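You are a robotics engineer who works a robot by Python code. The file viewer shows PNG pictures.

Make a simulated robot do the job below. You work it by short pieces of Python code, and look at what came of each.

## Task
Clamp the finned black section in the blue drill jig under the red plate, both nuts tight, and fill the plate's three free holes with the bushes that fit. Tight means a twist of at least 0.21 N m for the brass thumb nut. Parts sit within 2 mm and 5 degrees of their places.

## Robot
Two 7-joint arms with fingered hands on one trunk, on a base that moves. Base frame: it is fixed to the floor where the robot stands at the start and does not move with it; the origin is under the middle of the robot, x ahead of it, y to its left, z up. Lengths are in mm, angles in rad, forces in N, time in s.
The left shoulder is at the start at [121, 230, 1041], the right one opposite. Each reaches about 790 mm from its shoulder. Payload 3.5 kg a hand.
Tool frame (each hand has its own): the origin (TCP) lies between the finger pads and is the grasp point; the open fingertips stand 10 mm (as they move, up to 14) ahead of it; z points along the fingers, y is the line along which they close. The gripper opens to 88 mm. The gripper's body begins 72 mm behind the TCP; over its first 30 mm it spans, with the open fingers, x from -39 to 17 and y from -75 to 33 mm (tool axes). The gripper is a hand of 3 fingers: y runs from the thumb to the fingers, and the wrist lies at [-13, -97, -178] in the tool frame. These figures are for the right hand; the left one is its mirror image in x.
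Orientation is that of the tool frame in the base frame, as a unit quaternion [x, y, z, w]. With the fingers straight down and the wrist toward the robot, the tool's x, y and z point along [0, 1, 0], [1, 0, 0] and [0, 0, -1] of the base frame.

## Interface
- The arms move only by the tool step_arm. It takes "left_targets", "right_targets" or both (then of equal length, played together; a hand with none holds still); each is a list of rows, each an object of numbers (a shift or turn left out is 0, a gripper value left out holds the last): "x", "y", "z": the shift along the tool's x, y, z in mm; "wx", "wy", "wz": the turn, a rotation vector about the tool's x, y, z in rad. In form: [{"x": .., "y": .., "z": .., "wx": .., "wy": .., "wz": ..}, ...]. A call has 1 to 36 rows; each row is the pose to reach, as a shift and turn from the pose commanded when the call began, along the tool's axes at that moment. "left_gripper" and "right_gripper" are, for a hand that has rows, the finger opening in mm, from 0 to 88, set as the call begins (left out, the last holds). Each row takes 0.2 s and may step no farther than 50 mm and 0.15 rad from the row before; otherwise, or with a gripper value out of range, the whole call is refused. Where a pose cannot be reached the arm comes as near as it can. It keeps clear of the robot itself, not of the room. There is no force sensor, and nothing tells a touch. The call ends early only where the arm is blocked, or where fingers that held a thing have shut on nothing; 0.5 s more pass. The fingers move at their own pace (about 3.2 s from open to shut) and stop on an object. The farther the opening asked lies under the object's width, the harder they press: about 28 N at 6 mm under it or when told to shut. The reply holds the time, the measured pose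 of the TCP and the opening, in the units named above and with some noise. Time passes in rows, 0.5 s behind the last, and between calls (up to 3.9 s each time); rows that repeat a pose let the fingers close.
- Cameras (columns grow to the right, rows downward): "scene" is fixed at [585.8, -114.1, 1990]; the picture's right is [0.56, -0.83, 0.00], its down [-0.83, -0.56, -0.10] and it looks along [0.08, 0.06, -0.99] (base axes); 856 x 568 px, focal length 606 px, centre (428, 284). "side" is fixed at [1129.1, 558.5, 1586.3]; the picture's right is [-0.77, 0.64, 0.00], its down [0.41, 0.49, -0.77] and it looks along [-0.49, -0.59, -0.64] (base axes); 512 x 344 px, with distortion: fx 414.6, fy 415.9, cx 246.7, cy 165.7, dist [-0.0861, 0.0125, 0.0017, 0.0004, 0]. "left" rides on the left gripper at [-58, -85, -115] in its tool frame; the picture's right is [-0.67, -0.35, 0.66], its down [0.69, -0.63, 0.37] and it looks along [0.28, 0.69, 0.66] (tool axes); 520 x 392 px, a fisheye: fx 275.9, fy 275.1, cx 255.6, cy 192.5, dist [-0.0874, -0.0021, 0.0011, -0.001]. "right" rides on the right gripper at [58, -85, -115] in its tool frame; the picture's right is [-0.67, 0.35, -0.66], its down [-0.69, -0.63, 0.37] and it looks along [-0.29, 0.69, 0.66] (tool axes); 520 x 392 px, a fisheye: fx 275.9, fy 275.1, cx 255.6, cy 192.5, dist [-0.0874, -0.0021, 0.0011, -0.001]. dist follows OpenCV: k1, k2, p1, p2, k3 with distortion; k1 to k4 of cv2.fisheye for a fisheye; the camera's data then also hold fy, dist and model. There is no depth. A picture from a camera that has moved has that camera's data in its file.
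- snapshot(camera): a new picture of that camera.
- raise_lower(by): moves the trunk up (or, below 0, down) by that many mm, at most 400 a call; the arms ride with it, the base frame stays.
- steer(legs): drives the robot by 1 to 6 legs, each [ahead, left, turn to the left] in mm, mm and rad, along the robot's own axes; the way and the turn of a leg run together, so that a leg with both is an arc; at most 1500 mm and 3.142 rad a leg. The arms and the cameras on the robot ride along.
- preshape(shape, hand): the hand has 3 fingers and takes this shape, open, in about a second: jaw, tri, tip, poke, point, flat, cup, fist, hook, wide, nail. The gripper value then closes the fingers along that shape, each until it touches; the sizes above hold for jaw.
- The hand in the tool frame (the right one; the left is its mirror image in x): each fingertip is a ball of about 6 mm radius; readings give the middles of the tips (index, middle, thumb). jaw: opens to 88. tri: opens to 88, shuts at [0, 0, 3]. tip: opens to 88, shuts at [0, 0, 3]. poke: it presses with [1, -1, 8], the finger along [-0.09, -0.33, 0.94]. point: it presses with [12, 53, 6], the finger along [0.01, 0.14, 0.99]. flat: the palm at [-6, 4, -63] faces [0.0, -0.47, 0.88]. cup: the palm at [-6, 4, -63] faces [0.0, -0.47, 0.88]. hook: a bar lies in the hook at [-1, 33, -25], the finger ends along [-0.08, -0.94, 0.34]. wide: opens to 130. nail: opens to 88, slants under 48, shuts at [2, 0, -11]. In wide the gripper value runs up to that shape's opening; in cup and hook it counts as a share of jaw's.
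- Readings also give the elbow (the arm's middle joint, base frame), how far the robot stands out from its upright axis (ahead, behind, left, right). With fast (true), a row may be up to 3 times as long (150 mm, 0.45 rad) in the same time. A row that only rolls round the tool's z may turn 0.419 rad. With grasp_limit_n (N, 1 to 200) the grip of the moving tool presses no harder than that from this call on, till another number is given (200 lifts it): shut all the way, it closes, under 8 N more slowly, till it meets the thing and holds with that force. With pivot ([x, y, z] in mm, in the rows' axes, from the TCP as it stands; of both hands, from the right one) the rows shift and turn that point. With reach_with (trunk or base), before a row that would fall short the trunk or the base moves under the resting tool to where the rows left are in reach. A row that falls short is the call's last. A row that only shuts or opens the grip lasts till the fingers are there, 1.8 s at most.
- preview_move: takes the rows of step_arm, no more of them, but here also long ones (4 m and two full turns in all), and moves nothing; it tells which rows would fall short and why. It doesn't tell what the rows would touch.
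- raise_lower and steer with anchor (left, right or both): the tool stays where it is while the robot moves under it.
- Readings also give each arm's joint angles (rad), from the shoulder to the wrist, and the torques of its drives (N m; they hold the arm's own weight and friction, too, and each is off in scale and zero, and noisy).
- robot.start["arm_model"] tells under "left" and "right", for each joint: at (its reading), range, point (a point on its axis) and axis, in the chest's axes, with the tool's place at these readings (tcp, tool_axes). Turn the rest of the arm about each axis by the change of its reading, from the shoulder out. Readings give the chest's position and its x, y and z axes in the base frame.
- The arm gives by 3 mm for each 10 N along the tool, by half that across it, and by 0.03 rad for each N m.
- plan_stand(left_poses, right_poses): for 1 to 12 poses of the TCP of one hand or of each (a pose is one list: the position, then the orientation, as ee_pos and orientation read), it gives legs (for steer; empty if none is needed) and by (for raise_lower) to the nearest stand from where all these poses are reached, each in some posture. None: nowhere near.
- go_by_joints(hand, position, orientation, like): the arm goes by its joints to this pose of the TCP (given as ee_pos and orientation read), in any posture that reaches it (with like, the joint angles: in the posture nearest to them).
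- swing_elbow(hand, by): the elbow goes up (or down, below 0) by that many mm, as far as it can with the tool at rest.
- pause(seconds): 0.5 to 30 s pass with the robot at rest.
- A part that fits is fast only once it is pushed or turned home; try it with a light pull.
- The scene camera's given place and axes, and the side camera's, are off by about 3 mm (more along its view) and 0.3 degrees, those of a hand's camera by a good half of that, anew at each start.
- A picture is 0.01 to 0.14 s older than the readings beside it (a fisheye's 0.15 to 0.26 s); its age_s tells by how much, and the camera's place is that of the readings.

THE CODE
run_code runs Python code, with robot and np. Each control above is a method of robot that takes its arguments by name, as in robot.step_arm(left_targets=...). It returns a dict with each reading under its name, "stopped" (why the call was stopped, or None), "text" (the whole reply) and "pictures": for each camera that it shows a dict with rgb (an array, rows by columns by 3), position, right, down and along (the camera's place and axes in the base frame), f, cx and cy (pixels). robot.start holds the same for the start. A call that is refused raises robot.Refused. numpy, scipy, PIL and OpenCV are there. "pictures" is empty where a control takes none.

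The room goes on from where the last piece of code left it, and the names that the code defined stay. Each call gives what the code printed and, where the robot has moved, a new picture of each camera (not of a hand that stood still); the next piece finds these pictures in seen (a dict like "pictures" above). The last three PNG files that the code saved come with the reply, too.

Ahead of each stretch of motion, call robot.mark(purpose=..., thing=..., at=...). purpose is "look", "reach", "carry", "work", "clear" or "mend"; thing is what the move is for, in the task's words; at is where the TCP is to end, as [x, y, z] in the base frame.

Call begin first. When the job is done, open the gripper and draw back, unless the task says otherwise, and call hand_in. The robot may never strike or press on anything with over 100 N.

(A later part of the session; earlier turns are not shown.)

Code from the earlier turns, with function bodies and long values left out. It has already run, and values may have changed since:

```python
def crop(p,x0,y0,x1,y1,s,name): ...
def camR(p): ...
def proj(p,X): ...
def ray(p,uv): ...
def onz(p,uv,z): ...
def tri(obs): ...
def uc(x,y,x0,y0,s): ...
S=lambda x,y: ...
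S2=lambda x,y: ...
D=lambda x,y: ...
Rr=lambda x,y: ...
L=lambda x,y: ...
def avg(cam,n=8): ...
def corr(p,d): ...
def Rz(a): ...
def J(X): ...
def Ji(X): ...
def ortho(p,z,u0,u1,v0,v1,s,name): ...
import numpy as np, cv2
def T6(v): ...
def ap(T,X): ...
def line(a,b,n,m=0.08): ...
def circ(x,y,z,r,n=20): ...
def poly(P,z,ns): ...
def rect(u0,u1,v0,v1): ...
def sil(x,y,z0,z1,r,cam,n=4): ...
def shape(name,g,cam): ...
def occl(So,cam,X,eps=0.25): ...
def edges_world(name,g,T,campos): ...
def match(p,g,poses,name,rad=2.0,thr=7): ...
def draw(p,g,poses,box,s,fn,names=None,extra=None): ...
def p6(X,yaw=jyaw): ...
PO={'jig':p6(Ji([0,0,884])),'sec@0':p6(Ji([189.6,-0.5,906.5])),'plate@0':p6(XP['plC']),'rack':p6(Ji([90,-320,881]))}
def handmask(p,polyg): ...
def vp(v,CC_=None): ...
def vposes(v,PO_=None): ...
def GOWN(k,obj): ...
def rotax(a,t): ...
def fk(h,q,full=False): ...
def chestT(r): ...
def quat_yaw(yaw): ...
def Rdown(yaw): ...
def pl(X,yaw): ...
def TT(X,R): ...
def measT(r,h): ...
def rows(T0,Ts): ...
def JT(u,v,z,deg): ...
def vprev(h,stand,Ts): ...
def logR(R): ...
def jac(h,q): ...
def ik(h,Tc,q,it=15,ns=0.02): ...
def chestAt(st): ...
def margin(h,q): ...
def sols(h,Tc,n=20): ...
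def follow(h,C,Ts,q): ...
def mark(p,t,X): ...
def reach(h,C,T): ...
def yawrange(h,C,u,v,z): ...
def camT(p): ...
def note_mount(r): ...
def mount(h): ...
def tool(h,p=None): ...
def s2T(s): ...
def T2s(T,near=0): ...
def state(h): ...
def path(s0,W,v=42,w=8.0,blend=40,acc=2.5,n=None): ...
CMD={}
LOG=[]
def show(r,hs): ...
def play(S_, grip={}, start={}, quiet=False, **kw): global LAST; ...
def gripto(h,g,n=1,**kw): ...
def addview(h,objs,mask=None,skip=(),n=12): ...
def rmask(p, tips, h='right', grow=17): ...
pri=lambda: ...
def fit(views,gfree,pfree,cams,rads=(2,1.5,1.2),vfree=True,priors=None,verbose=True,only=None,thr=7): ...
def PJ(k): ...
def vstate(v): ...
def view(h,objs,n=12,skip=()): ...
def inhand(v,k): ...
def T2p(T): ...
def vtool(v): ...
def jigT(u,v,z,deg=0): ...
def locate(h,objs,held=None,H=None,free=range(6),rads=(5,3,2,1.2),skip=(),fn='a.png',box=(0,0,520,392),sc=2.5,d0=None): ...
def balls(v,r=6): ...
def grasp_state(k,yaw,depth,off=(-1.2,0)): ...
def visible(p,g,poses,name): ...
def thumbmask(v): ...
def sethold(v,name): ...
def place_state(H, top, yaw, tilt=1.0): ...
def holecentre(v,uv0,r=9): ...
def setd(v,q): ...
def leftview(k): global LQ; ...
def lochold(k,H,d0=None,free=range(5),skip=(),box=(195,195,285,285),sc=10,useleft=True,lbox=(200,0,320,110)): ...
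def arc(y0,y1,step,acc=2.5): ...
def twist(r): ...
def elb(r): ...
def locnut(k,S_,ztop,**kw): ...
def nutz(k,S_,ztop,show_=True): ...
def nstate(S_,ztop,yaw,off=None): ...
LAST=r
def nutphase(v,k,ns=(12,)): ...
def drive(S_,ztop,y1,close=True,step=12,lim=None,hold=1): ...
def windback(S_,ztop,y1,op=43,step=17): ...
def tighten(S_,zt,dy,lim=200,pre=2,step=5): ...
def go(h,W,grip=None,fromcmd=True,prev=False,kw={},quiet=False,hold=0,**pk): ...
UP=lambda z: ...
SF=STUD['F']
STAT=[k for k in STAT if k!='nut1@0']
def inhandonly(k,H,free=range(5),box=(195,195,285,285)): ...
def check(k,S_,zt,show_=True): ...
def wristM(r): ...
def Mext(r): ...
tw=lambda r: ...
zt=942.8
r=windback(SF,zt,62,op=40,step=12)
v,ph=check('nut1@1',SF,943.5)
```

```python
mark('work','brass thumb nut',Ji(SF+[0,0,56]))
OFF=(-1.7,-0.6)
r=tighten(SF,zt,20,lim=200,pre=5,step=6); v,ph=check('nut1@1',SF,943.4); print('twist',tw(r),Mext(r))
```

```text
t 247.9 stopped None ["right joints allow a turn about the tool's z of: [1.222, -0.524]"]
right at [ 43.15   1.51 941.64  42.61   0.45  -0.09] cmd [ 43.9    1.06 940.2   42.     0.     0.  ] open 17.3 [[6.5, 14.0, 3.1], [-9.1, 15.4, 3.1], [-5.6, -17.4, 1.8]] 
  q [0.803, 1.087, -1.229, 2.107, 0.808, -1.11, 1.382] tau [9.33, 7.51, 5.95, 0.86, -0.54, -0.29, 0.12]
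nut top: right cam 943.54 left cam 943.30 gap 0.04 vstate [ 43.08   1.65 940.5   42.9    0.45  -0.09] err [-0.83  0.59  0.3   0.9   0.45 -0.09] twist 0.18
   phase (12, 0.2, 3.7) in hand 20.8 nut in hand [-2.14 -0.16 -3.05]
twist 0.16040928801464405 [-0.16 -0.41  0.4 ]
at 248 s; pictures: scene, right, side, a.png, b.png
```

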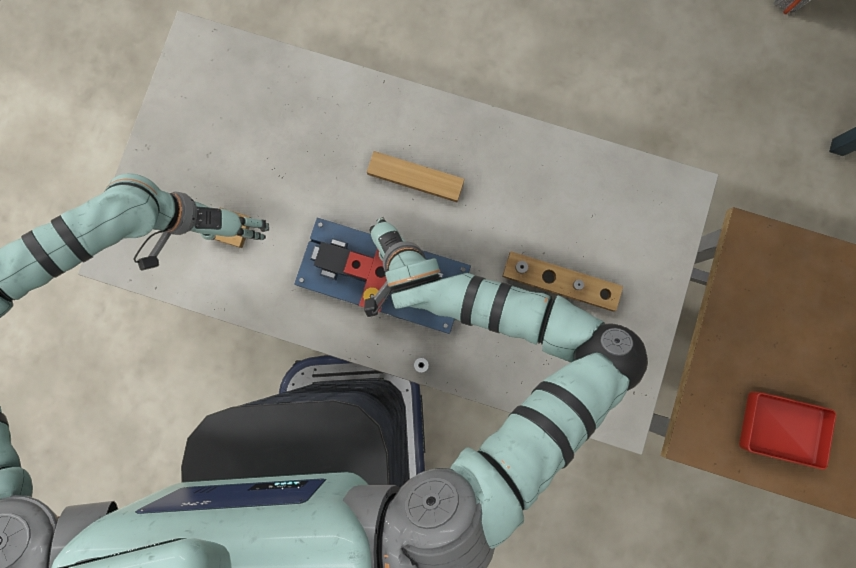

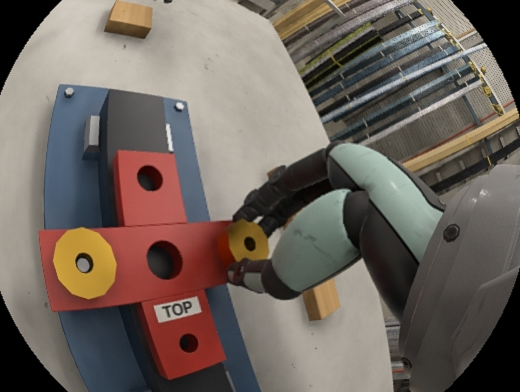

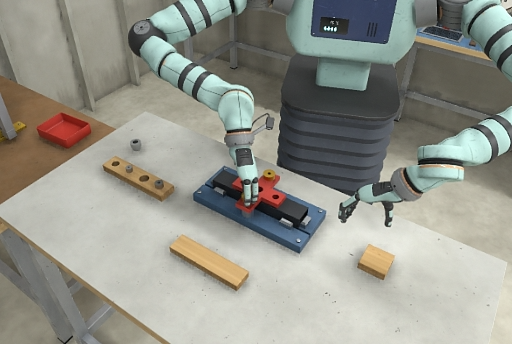

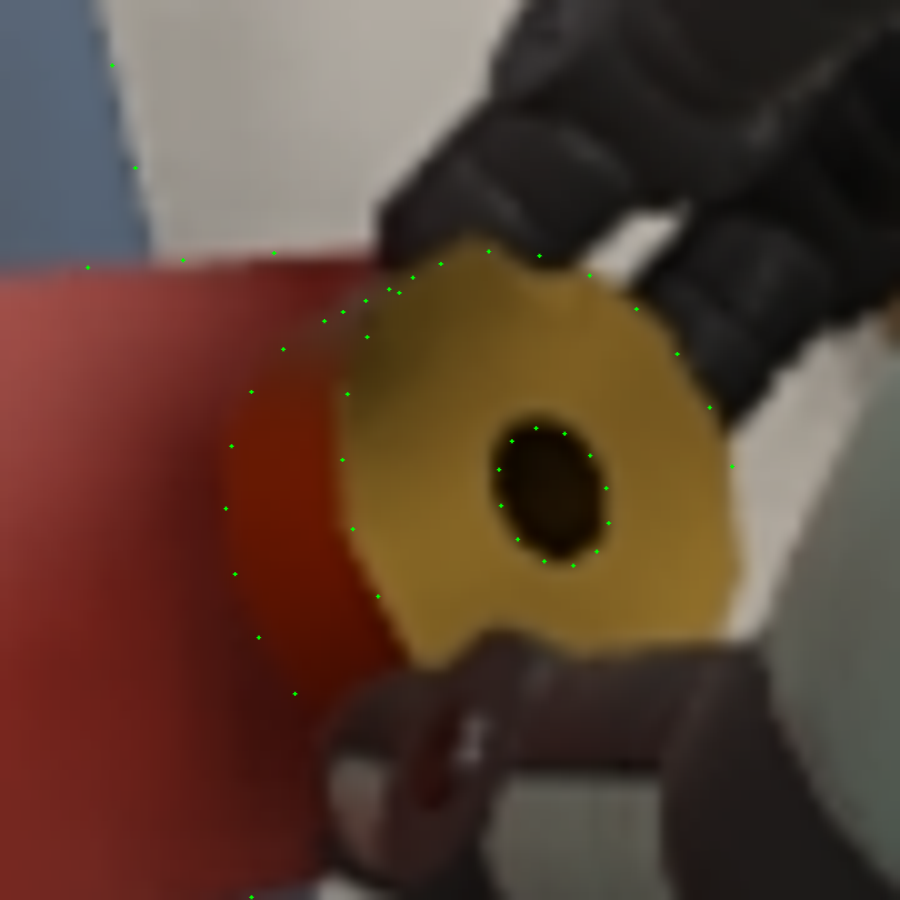

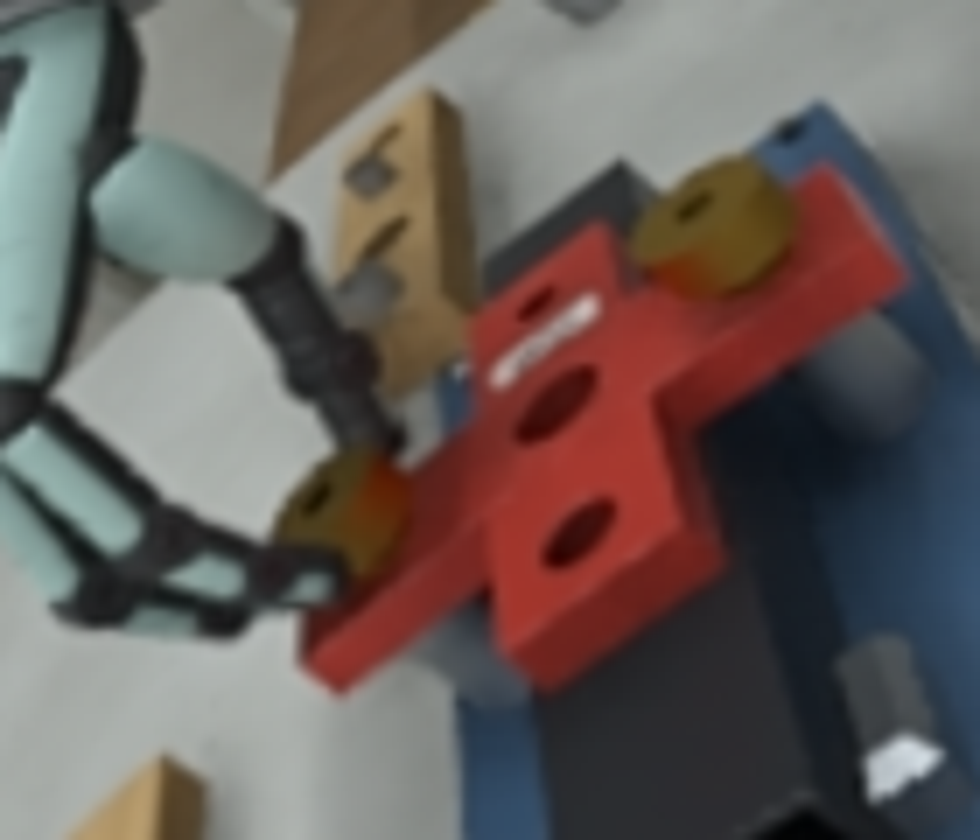

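```python
OFF=(-2.2,-0.6)
r=tighten(SF,zt,18,lim=200,pre=0,step=6); v,ph=check('nut1@1',SF,943.4); print('twist',tw(r),Mext(r))
```

```text
t 249.8 stopped stopped in row 4 (right hand): the held thing left the tool; the commanded pose is now the measured one ["right joints allow a turn about the tool's z of: [0.873, -0.873]", 'stopped in row 4 (right hand): the held thing left the tool; the commanded pose is now the measured one']
right at [ 48.52   8.12 940.83  24.39   0.57  -0.81] cmd [ 44.25   1.65 940.2   24.     0.     0.  ] open 6.8 [[4.9, 5.5, 3.2], [-9.9, 9.6, 3.7], [12.2, 8.5, -7.5]] 
  q [0.777, 0.974, -1.189, 2.115, 0.81, -1.477, 1.801] tau [6.06, 7.7, 2.27, 2.71, 1.06, -0.6, -0.21]
nut top: right cam 942.86 left cam 943.15 gap -0.64 vstate [ 48.64   9.03 941.26  24.28   0.53  -0.67] err [ 4.39  7.37  1.06  0.28  0.53 -0.67] twist 0.02
   phase (12, 0.16, 0.8) in hand 6.5 nut in hand [-6.9  -7.25 -1.73]
twist 0.000736938880221789 [ 1.78 -0.95  0.39]
at 250 s; pictures: scene, right, side, a.png, b.png
```

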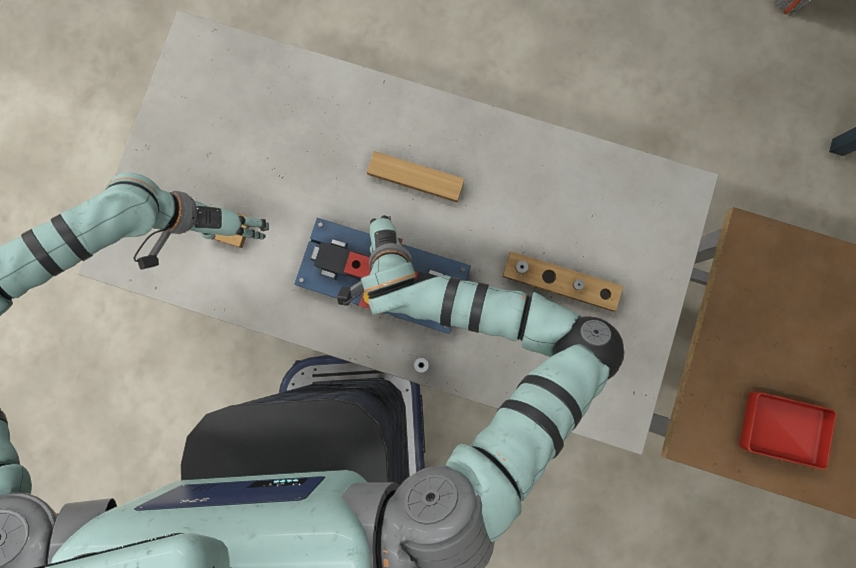

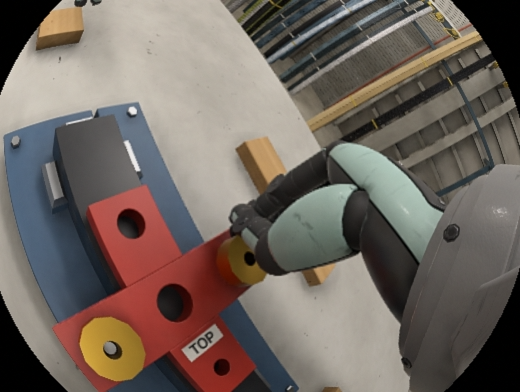

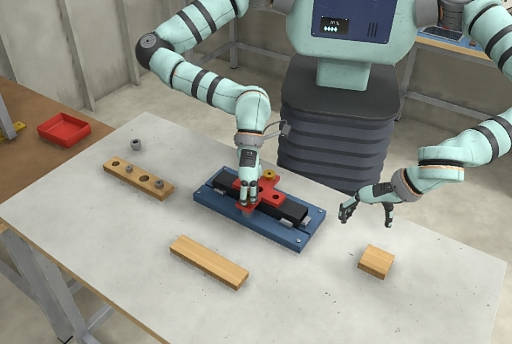

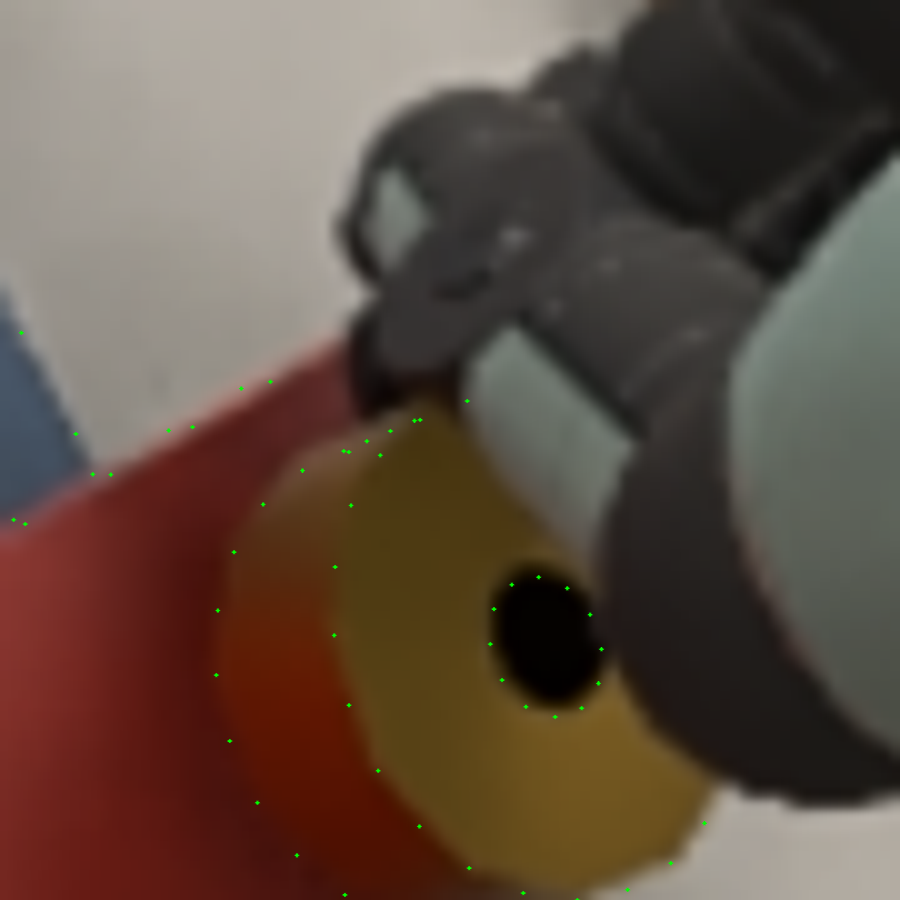

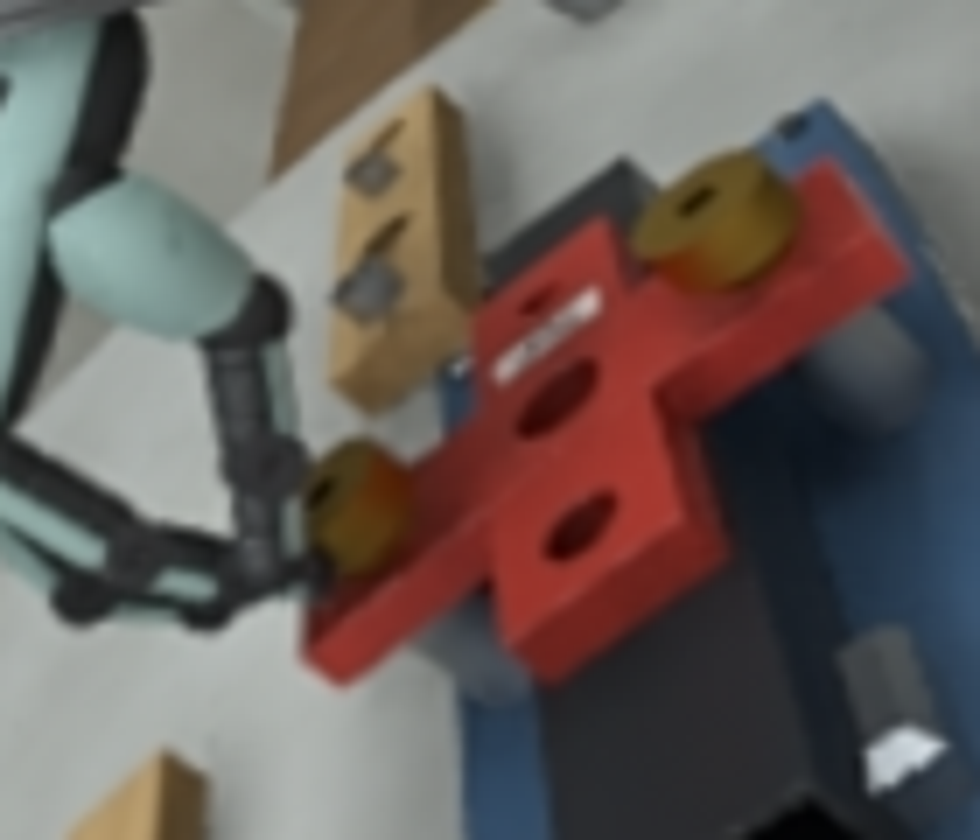

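```python
import inspect
print(STAT,OFF)
print({k:np.round(PJ(k),2) for k in PO})
```

```text
['jig', 'rack', 'bushA@0', 'bushB@0', 'bushC@0', 'bushD@0', 'sec@2', 'plate@2', 'nut2@2'] (-2.2, -0.6)
{'jig': array([ -1.41,  -0.57, 885.17,  -0.04,   0.  ,   0.  ]), 'sec@0': array([188.31,  -0.54, 909.29,  -0.08,   0.  ,   0.  ]), 'plate@0': array([ -1.08, 299.12, 893.8 ,  -0.02,   0.  ,   0.  ]), 'rack': array([  88.2 , -319.99,  881.57,   -0.04,    0.  ,    0.  ]), 'nut1@0': array([303.28, -58.96, 877.47,  -0.02,   0.  ,   0.  ]), 'nut2@0': array([ 115.83, -486.96,  877.55,   -0.02,    0.  ,    0.  ]), 'bushA@0': array([-136.49, -118.13,  885.92,   -0.02,    0.  ,    0.  ]), 'bushB@0': array([  88.33, -239.13,  894.55,   -0.02,    0.  ,    0.  ]), 'bushC@0': array([  88.31, -346.84,  894.29,   -0.02,    0.  ,    0.  ]), 'bushD@0': array([  -8.47, -423.25,  885.92,   -0.02,    0.  ,    0.  ]), 'sec@1': array([  -0.63,   -0.06,  916.32, -179.81,    0.1 ,    0.12]), 'sec@7': array([  -2.28,   -0.26,  983.34, -178.49,    0.54,    0.4 ]), 'sec@8': array([  -0.4 ,   -1.14,  941.42, -181.83,    0.86,   -0.12]), 'sec@2': array([  -1.49,    0.04,  915.37, -179.71,    0.  ,    0.  ]), 'plate@1': array([ -1.51,  -0.88, 927.88,   0.5 ,   0.06,  -0.13]), 'plate@2': array([ -1.06,  -0.06, 927.5 ,   0.46,  -0.14,  -0.15]), 'nut2@1': array([-47.41,  -0.53, 943.89,  -0.02,   0.  ,   0.  ]), 'nut2@2': array([-47.41,  -0.53, 943.6 ,  -0.02,   0.  ,   0.  ]), 'nut1@1': array([ 44.59,  -0.6 , 942.86,  -0.02,   0.  ,   0.  ])}
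at 250 s; pictures: none, as the robot has not moved
```

```python
from PIL import Image
for c in ['right','left','side']:
    p=robot.snapshot(camera=c)['pictures'][c]
    Image.fromarray(p['rgb']).resize((p['rgb'].shape[1]*2,p['rgb'].shape[0]*2),Image.LANCZOS).save(f'{c}.png')
print(LAST['text'][:1500])
```

```text
time: 249.8
left_ee_pos: [560.9, 268.5, 958.0]
left_orientation: [0.95, 0.313, -0.001, -0.001]
left_opening: 77.2
left_shape: jaw
left_fingertips: [[-5.2, 40.3, 4.8], [8.7, 44.1, 2.8], [0.4, -45.1, 1.4]]
left_joint angles: [1.117, 0.827, -1.325, 1.578, 2.059, -0.953, -0.59]
left_joint torques: [13.16, 4.07, 6.25, 1.14, 0.42, 0.37, 0.01]
left_elbow: [243.9, 416.5, 1219.7]
right_ee_pos: [692.3, 52.0, 939.7]
right_orientation: [0.417, 0.909, 0.007, 0.001]
right_opening: 6.8
right_shape: jaw
right_fingertips: [[4.9, 5.5, 3.2], [-9.9, 9.6, 3.7], [12.2, 8.5, -7.5]]
right_joint angles: [0.777, 0.974, -1.189, 2.115, 0.81, -1.477, 1.801]
right_joint torques: [6.06, 7.7, 2.27, 2.71, 1.06, -0.6, -0.21]
right_elbow: [696.1, -300.0, 1171.9]
right joints allow a turn about the tool's z of: [0.873, -0.873]
trunk travel left (down, up): [-361.0, 93.0]
robot x, y, heading: [256.0, -67.9, 0.65]
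stands out: [522.0, 260.0, 461.0, 511.0]
chest position: [241.7, -77.8, 1285.6]
chest axes: [[0.7958, 0.6048, -0.0295], [-0.6051, 0.7961, -0.0008], [0.023, 0.0185, 0.9996]]
stopped in row 4 (right hand): the held thing left the tool; the commanded pose is now the measured one
at 250 s; pictures: right.png, left.png, side.png
```

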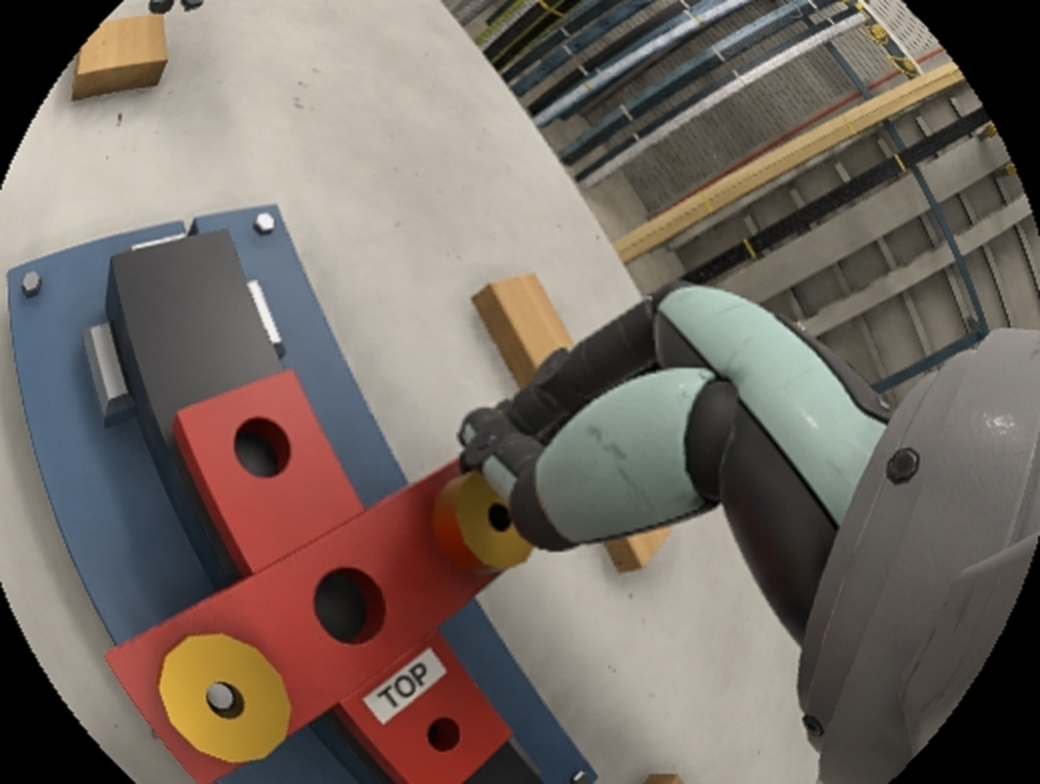

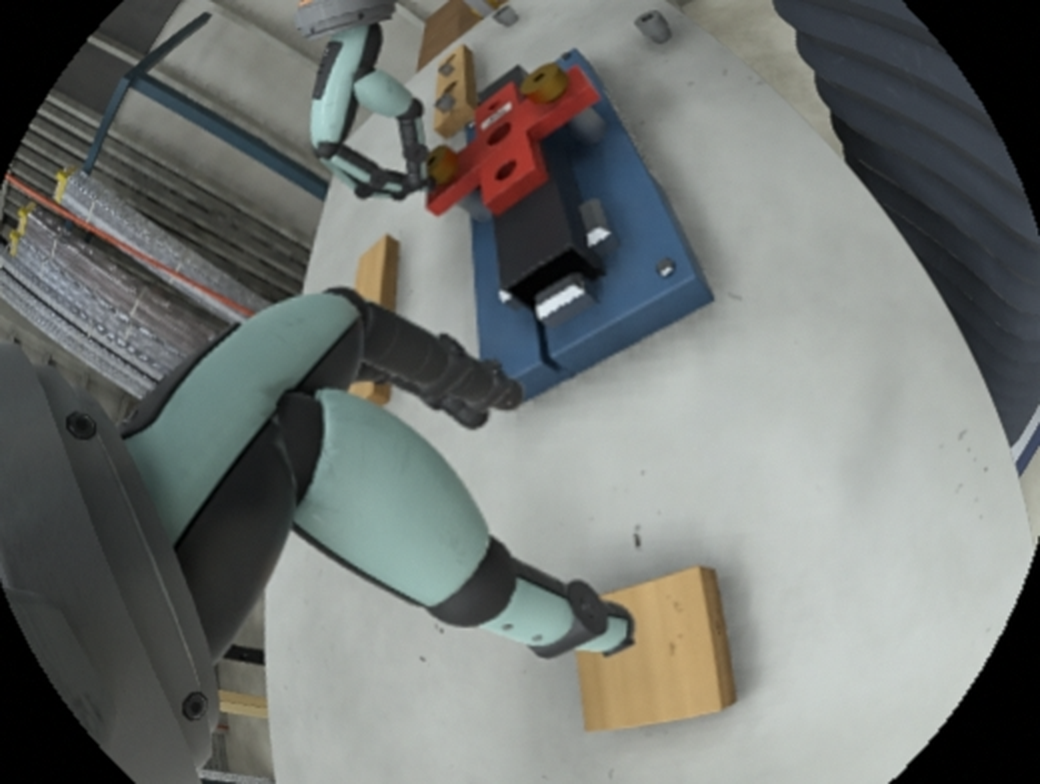

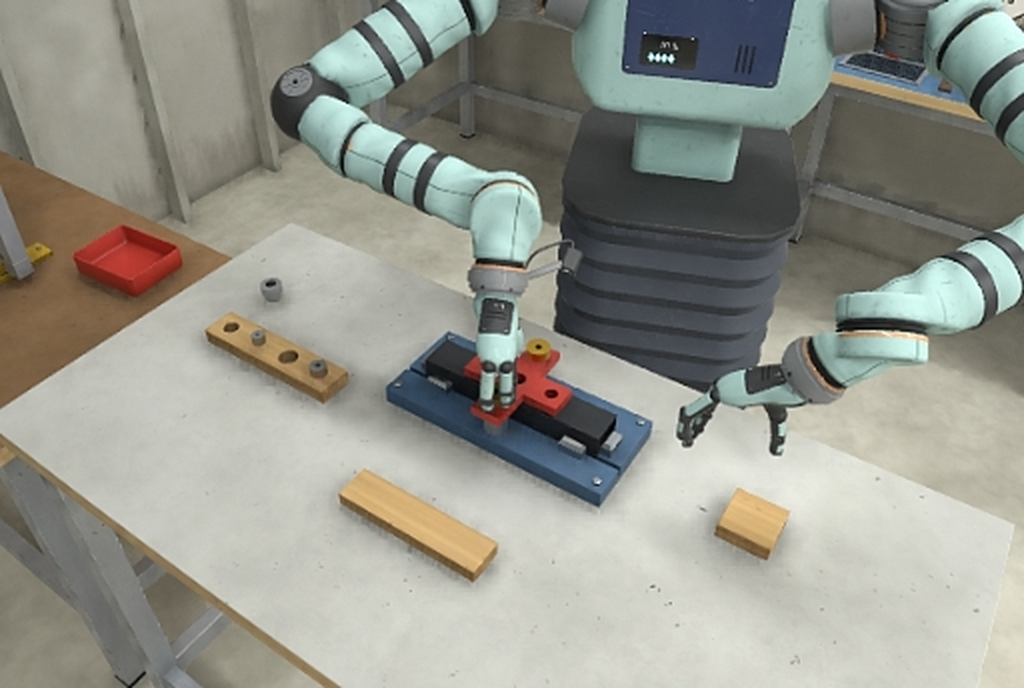

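```python
v,ph=check('nut1@1',SF,943.4)
np.set_printoptions(linewidth=200)
for i,l in enumerate(LOG):
    if i>len(LOG)-45:
        try: print(i,l['time'],np.round(l['cmd']['right'][:4],1),'st',np.round(l['st']['right'][:4],1),'op',l['right_opening'],'tw %.3f'%tw(l),np.round(l['right_fingertips'],0).tolist(),l['stopped'])
        except Exception as e: print(i,e)
```

```text
nut top: right cam 942.84 left cam 943.18 gap -0.66 vstate [ 48.65   9.04 941.26  24.28   0.53  -0.67] err [ 4.4   7.39  1.06  0.28  0.53 -0.67] twist 0.02
   phase (12, 0.174, 1.2) in hand 6.9 nut in hand [-6.91 -7.3  -1.71]
27 72.1 [-47.4  -0.5 945.2 280. ] st [-48.5  -2.7 947.8 280.3] op 44.6 tw 0.029 [[5.0, 29.0, 3.0], [-9.0, 29.0, 2.0], [0.0, -29.0, 2.0]] None
28 78.5 [-47.4  -0.5 943.9   0. ] st [-48.5  -2.1 943.4   0.2] op 19.2 tw 0.044 [[5.0, 17.0, 3.0], [-10.0, 14.0, 3.0], [0.0, -17.0, 2.0]] None
29 84.7 [-47.4  -0.5 944.3 280. ] st [-47.3  -0.8 944.4 280.3] op 42.8 tw 0.054 [[5.0, 27.0, 3.0], [-9.0, 28.0, 3.0], [1.0, -29.0, 2.0]] None
30 92.2 [-47.4  -0.5 943.3   0. ] st [-47.9  -5.  942.3  -0.1] op 17.5 tw 0.090 [[7.0, 16.0, 2.0], [-8.0, 11.0, 2.0], [3.0, -18.0, 2.0]] None
31 98.4 [-47.4  -0.5 943.4 280. ] st [-47.1  -0.8 945.8 280.3] op 42.9 tw -0.009 [[5.0, 27.0, 3.0], [-9.0, 27.0, 3.0], [-0.0, -27.0, 3.0]] None
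32 105.9 [-47.4  -0.5 942.4   0. ] st [-47.8  -3.5 942.7  -0.2] op 17.7 tw 0.047 [[8.0, 16.0, 3.0], [-10.0, 14.0, 3.0], [-4.0, -16.0, 2.0]] None
33 112.2 [-47.4  -0.5 942.7 285. ] st [-47.1  -0.9 940.5 285.4] op 43.1 tw 0.020 [[5.0, 27.0, 4.0], [-10.0, 27.0, 3.0], [1.0, -29.0, 1.0]] None
34 117.6 [-47.4  -0.5 942.1 120. ] st [-44.5   1.2 941.  119.9] op 15.7 tw 0.129 [[-0.0, 16.0, 3.0], [-9.0, 9.0, 2.0], [-4.0, -15.0, 1.0]] None
35 119.8 [-49.3  -1.3 942.1 120. ] st [-47.6  -2.2 943.8 120. ] op 44.4 tw -0.032 [[5.0, 26.0, 3.0], [-9.0, 29.0, 3.0], [0.0, -28.0, 3.0]] None
36 126.2 [-47.5   1.5 941.6  12. ] st [-47.8   0.4 940.4  11.7] op 21.2 tw 0.049 [[5.0, 16.0, 3.0], [-10.0, 17.0, 3.0], [1.0, -18.0, 3.0]] None
37 131.9 [-45.4  -0.7 941.7 275. ] st [-44.9  -1.2 940.9 275. ] op 43.5 tw 0.016 [[6.0, 28.0, 3.0], [-9.0, 27.0, 3.0], [0.0, -29.0, 3.0]] None
38 137.4 [-48.9  -1.9 941.2 140. ] st [-49.5  -1.7 941.2 139.9] op 20.6 tw 0.000 [[5.0, 15.0, 3.0], [-9.0, 16.0, 3.0], [-0.0, -17.0, 2.0]] None
39 139.2 [-49.4  -0.4 941.1  95. ] st [-50.6  -1.  940.   95.3] op 20.7 tw 0.064 [[5.0, 15.0, 3.0], [-9.0, 17.0, 3.0], [-0.0, -17.0, 2.0]] None
40 140.9 [-48.7   1.  940.9  50. ] st [-49.4   2.1 941.9  50.2] op 21.0 tw 0.190 [[6.0, 13.0, 3.0], [-9.0, 17.0, 3.0], [-3.0, -18.0, 2.0]] None
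41 142.6 [-48.3   1.3 941.   34. ] st [-49.3   3.2 940.9  34.3] op 16.4 tw 0.297 [[5.0, 13.0, 3.0], [-10.0, 17.0, 3.0], [-4.0, -18.0, 2.0]] None
42 143.9 [-47.7   1.5 941.   18. ] st [-46.9   8.9 940.4  18.4] op 15.6 tw 0.111 [[4.0, 9.0, 2.0], [-9.0, 15.0, 2.0], [11.0, 3.0, -6.0]] None
43 145.3 [-43.7   4.5 977.   18. ] st [-44.    3.4 977.4  18. ] op 46.5 tw -0.064 [[5.0, 29.0, 4.0], [-9.0, 28.0, 3.0], [0.0, -30.0, 2.0]] None
44 148.8 [303.1 -56.9 876.4  14. ] st [305.1 -56.7 874.   13.9] op 45.6 tw 0.038 [[5.0, 29.0, 4.0], [-8.0, 28.0, 2.0], [0.0, -30.0, 2.0]] None
45 150.2 [303.1 -56.9 874.9  14. ] st [302.2 -57.3 874.   13.9] op 22.2 tw -0.074 [[6.0, 14.0, 3.0], [-10.0, 16.0, 3.0], [-0.0, -19.0, 3.0]] None
46 156.8 [ 45.1  -4.7 957.9 228. ] st [ 44.6  -5.4 960.8 228. ] op 19.8 tw -0.010 [[4.0, 13.0, 4.0], [-10.0, 16.0, 4.0], [-0.0, -19.0, 3.0]] None
47 158.3 [ 48.   -4.1 952.4 228. ] st [ 47.1  -5.9 952.8 228.4] op 19.8 tw 0.008 [[4.0, 13.0, 4.0], [-10.0, 16.0, 4.0], [-0.0, -19.0, 3.0]] None
48 159.1 [ 48.   -4.1 945.4 228. ] st [ 46.5  -5.9 946.1 228.4] op 19.6 tw -0.026 [[4.0, 13.0, 4.0], [-10.0, 16.0, 4.0], [-0.0, -19.0, 3.0]] None
49 164.3 [ 45.8   3.1 943.8   0. ] st [ 46.1   3.7 945.3  -0.1] op 22.0 tw 0.018 [[6.0, 14.0, 3.0], [-8.0, 16.0, 3.0], [1.0, -18.0, 2.0]] None
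50 170.4 [ 46.3  -0.9 945.2 280. ] st [ 45.1  -0.9 946.9 280.4] op 42.3 tw 0.023 [[5.0, 28.0, 3.0], [-9.0, 27.0, 3.0], [0.0, -29.0, 2.0]] None
51 177.5 [ 45.2   1.  944.2   0. ] st [ 45.    1.1 944.3   0.1] op 21.8 tw 0.024 [[6.0, 14.0, 3.0], [-9.0, 15.0, 3.0], [1.0, -18.0, 2.0]] None
52 183.7 [ 46.3  -0.9 944.2 280. ] st [ 46.3  -1.4 944.4 280.2] op 42.6 tw -0.004 [[5.0, 28.0, 3.0], [-9.0, 27.0, 3.0], [-1.0, -28.0, 2.0]] None
53 190.8 [ 45.2   1.  943.3   0. ] st [ 44.7   2.6 943.8   0.1] op 21.2 tw -0.091 [[5.0, 15.0, 3.0], [-8.0, 16.0, 3.0], [1.0, -18.0, 2.0]] None
54 197.1 [ 46.3  -0.9 943.3 280. ] st [ 46.9  -0.9 944.3 280.3] op 42.2 tw 0.042 [[5.0, 28.0, 3.0], [-8.0, 28.0, 4.0], [0.0, -28.0, 4.0]] None
55 204.3 [ 45.2   1.  942.3   0. ] st [ 45.9   1.7 943.5  -0.1] op 20.8 tw 0.048 [[5.0, 15.0, 2.0], [-9.0, 17.0, 4.0], [1.0, -19.0, 2.0]] None
56 210.5 [ 46.3  -0.9 942.3 280. ] st [ 45.8  -0.5 942.6 280.3] op 42.2 tw -0.010 [[4.0, 27.0, 4.0], [-10.0, 28.0, 3.0], [-1.0, -28.0, 2.0]] None
57 218.0 [ 45.2   1.  941.3   0. ] st [ 45.5   1.9 941.4   0. ] op 20.4 tw 0.033 [[5.0, 14.0, 3.0], [-9.0, 16.0, 2.0], [1.0, -17.0, 2.0]] None
58 223.3 [ 45.1  -1.7 941.1 235. ] st [ 43.9  -1.8 941.7 235.4] op 43.3 tw 0.060 [[5.0, 28.0, 3.0], [-10.0, 28.0, 4.0], [0.0, -28.0, 3.0]] None
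59 227.1 [ 44.3  -1.7 941.  195. ] st [ 43.4  -0.5 941.8 195.3] op 20.4 tw 0.060 [[5.0, 14.0, 4.0], [-9.0, 14.0, 3.0], [-1.0, -20.0, 2.0]] None
60 228.7 [ 43.6  -1.3 940.8 155. ] st [ 43.2  -0.5 939.9 155.4] op 20.4 tw 0.076 [[5.0, 14.0, 4.0], [-10.0, 14.0, 2.0], [1.0, -20.0, 2.0]] None
61 230.2 [ 43.4  -0.5 940.7 115. ] st [ 42.1  -0.3 941.2 115.3] op 21.0 tw -0.029 [[5.0, 14.0, 3.0], [-10.0, 15.0, 3.0], [2.0, -18.0, 2.0]] None
62 231.7 [ 43.8   0.2 940.5  75. ] st [ 41.8   0.1 940.5  75.6] op 20.1 tw 0.056 [[5.0, 14.0, 3.0], [-9.0, 16.0, 4.0], [-0.0, -19.0, 2.0]] None
63 232.9 [ 44.1   0.4 940.9  57. ] st [ 42.    2.7 942.4  57.6] op 18.9 tw 0.164 [[6.0, 14.0, 3.0], [-9.0, 16.0, 4.0], [-1.0, -18.0, 2.0]] None
64 234.2 [ 45.4  -0.6 940.9  42. ] st [ 42.6   2.8 940.2  42.5] op 16.7 tw 0.195 [[5.0, 12.0, 4.0], [-9.0, 16.0, 4.0], [1.0, -18.0, 2.0]] None
65 235.3 [ 45.   -0.1 940.9  26. ] st [ 43.2   4.1 942.1  26.9] op 16.3 tw 0.266 [[5.0, 12.0, 4.0], [-9.0, 16.0, 4.0], [1.0, -18.0, 2.0]] None
66 239.1 [ 45.5  -1.  940.2  56. ] st [ 43.9  -1.  941.7  56.3] op 39.6 tw 0.047 [[6.0, 25.0, 3.0], [-10.0, 25.0, 3.0], [0.0, -26.0, 2.0]] None
67 241.6 [ 45.7  -0.6 939.4  26. ] st [ 47.6  -3.7 940.2  26. ] op 17.2 tw 0.096 [[2.0, 16.0, 3.0], [-9.0, 10.0, 1.0], [-5.0, -12.0, 0.0]] None
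68 244.6 [ 42.9   1.  940.2  62. ] st [ 42.2   0.2 941.4  62.2] op 40.3 tw -0.003 [[6.0, 26.0, 4.0], [-9.0, 26.0, 3.0], [-2.0, -27.0, 3.0]] None
69 247.9 [ 43.9   1.1 940.2  42. ] st [ 43.1   1.5 941.6  42.6] op 17.3 tw 0.160 [[6.0, 14.0, 3.0], [-9.0, 15.0, 3.0], [-6.0, -17.0, 2.0]] None
70 249.8 [ 44.2   1.7 940.2  24. ] st [ 48.4   8.5 940.7  24.4] op 6.8 tw 0.001 [[5.0, 6.0, 3.0], [-10.0, 10.0, 4.0], [12.0, 8.0, -8.0]] stopped in row 4 (right hand): the held thing left the tool; the commanded pose is now the measured one
at 250 s; pictures: a.png, b.png
```

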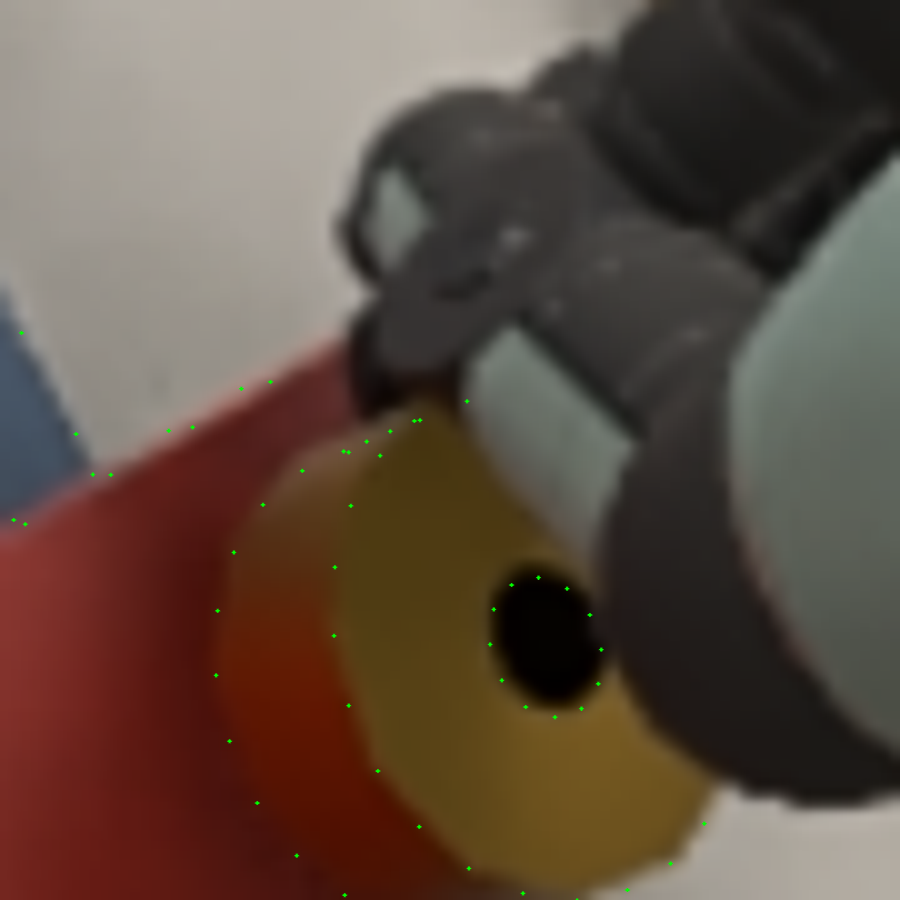

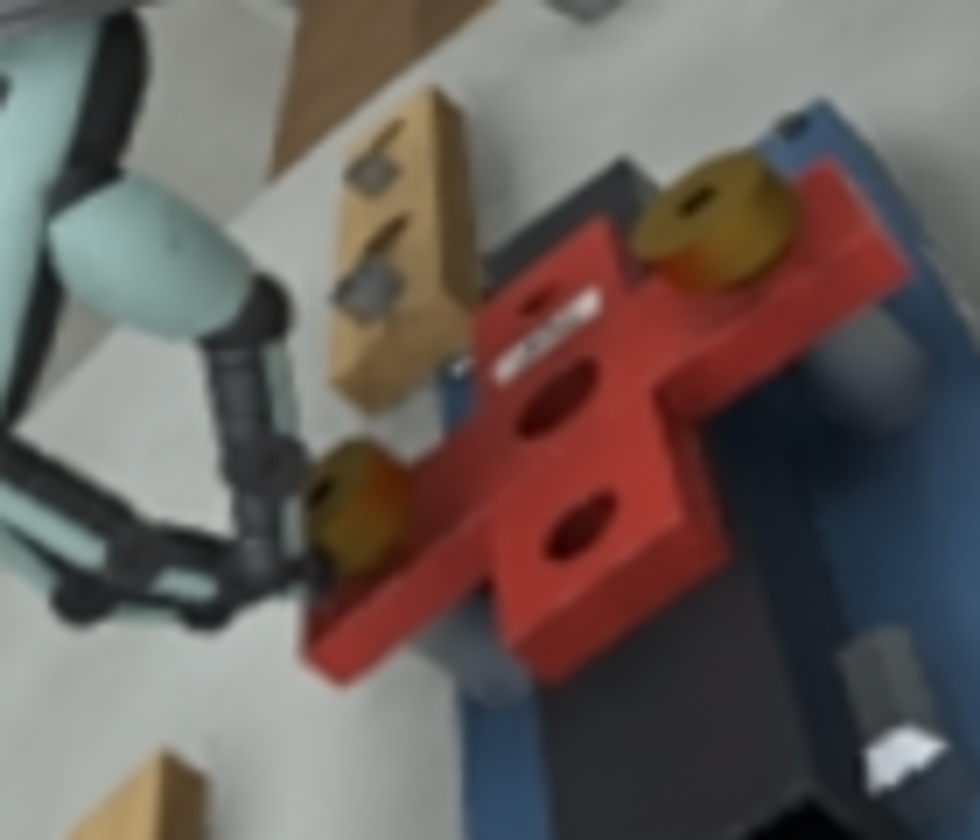

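```python
CMD['right']=vstate(v); s0=CMD['right']
OFF=(-2.2,-0.6)
s1=nstate(SF,943.4+15,66)
mark('mend','brass thumb nut',Ji(nstate(SF,943.0,70)[:3]))
ey=np.array([np.cos(np.radians(24.3)),np.sin(np.radians(24.3))])
a=s0.copy(); a[:2]+=2*ey
ss=[a+UP(1.5),a+UP(7),a+UP(14)]
b=a+UP(17)
ss+=[b+(s1-b)*x for x in (0.1,0.28,0.46,0.64,0.82,0.95,1)]
print(np.round(ss,1))
r=play({'right':ss},{'right':42},{'right':s0})
v,ph=check('nut1@1',SF,943.4)
s=robot.snapshot(camera='side'); print([k for k in s])
```

```text
[[ 50.5   9.9 942.8  24.3   0.5  -0.7]
 [ 50.5   9.9 948.3  24.3   0.5  -0.7]
 [ 50.5   9.9 955.3  24.3   0.5  -0.7]
 [ 49.7   9.  958.   28.5   0.5  -0.6]
 [ 48.3   7.3 957.6  36.    0.4  -0.5]
 [ 47.    5.7 957.1  43.5   0.3  -0.4]
 [ 45.6   4.1 956.7  51.    0.2  -0.2]
 [ 44.2   2.5 956.2  58.5   0.1  -0.1]
 [ 43.2   1.3 955.9  63.9   0.   -0. ]
 [ 42.8   0.8 955.8  66.    0.    0. ]]
t 252.5 stopped None ["right joints allow a turn about the tool's z of: [1.571, -0.175]"]
right at [ 41.3   -4.12 957.4   66.06   0.32  -0.03] cmd [ 42.83   0.84 955.8   66.     0.     0.  ] open 42.0 [[5.2, 26.7, 4.2], [-9.5, 27.4, 2.7], [-0.9, -28.0, 2.6]] 
  q [0.929, 1.192, -1.328, 2.056, 1.07, -0.738, 0.721] tau [8.84, 6.38, 5.31, 1.33, -0.08, 0.34, 0.02]
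nut top: right cam 943.72 left cam 943.48 gap 0.22 vstate [ 40.97  -2.38 956.18  65.01   0.26   0.11] err [-1.85 -3.22  0.38 -0.99  0.26  0.11] twist -0.02
   phase (12, 0.167, 29.0) in hand 24.0 nut in hand [-2.2   3.41 12.46]
['stopped', 'text', 'taken', 'pictures']
at 252 s; pictures: scene, right, side, a.png, b.png
```

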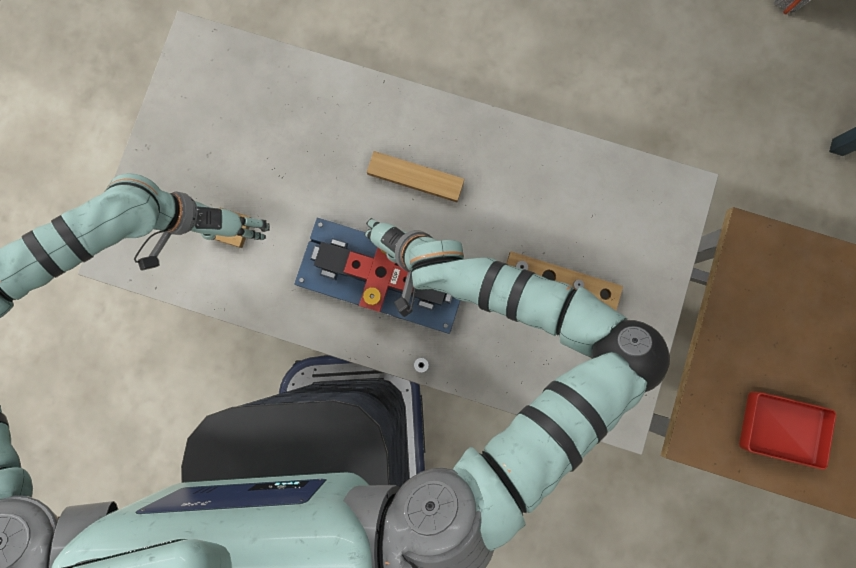

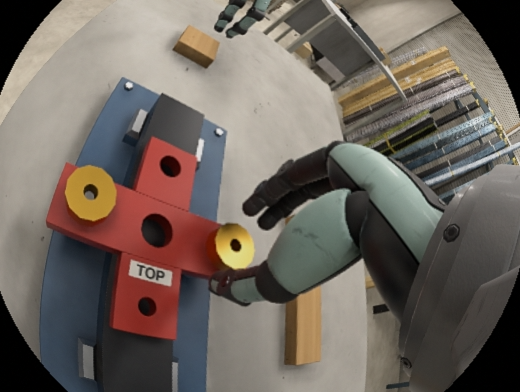

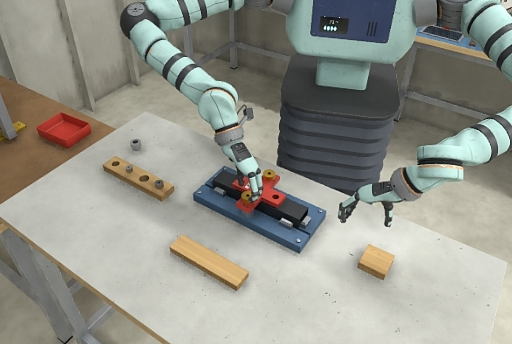

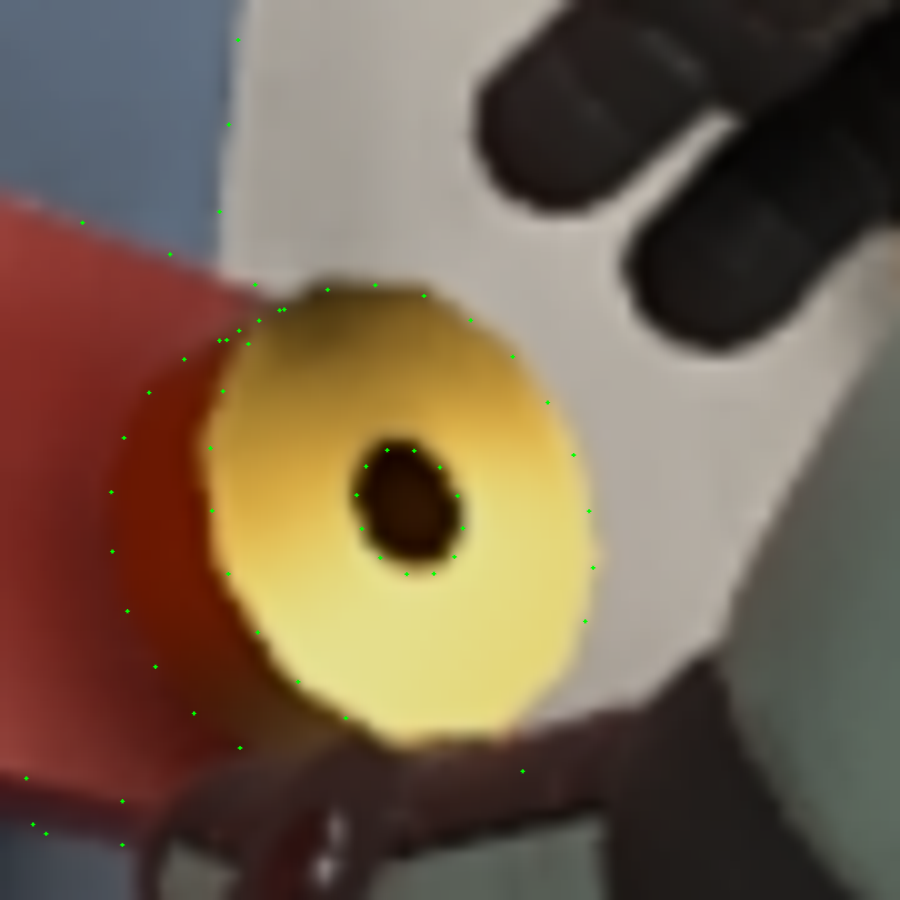

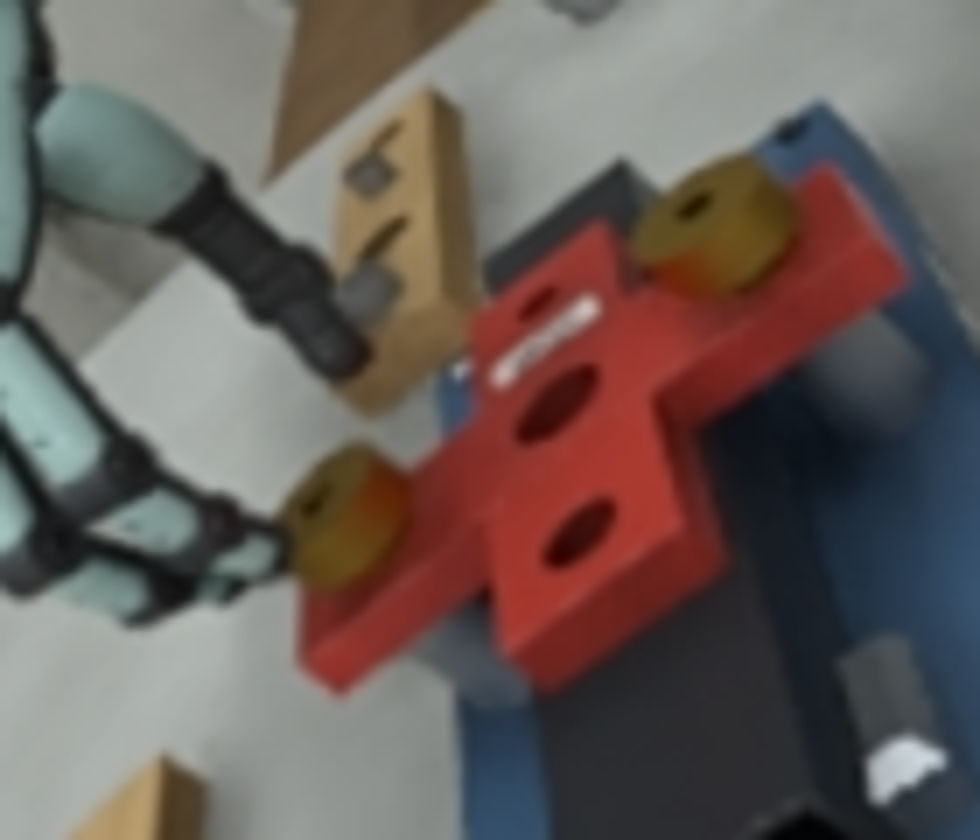

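```python
mark('work','brass thumb nut',Ji(nstate(SF,942.4,50)[:3]))
s0=CMD['right']; OFF=(-1.8,-2.2)
a=nstate(SF,942.4,70)
ss=[s0+(a-s0)*np.array([1,1,.45,1,1,1]),s0+(a-s0)*np.array([1,1,.85,1,1,1]),a]
r=play({'right':ss},{},{'right':s0})
v,ph=check('nut1@1',SF,943.4); print('tw',tw(r))
```

```text
t 253.6 stopped None ["right joints allow a turn about the tool's z of: [1.745, -0.175]"]
right at [ 41.43  -0.55 940.44  69.94   0.28   0.21] cmd [ 43.65   2.08 939.8   70.     0.     0.  ] open 42.0 [[5.2, 26.7, 4.2], [-9.5, 27.4, 2.7], [-0.9, -28.0, 2.6]] 
  q [0.934, 1.164, -1.368, 1.997, 1.112, -0.667, 0.579] tau [9.42, 5.65, 5.32, 1.05, -0.09, 0.32, 0.08]
nut top: right cam 943.81 left cam 943.33 gap 0.31 vstate [ 40.81  -1.16 940.35  69.88   0.22   0.17] err [-2.84 -3.24  0.55 -0.12  0.22  0.17] twist 0.08
   phase (12, 0.164, 2.6) in hand 22.7 nut in hand [-2.93  1.93 -3.47]
tw 0.040100608764798595
at 254 s; pictures: scene, right, side, a.png, b.png
```

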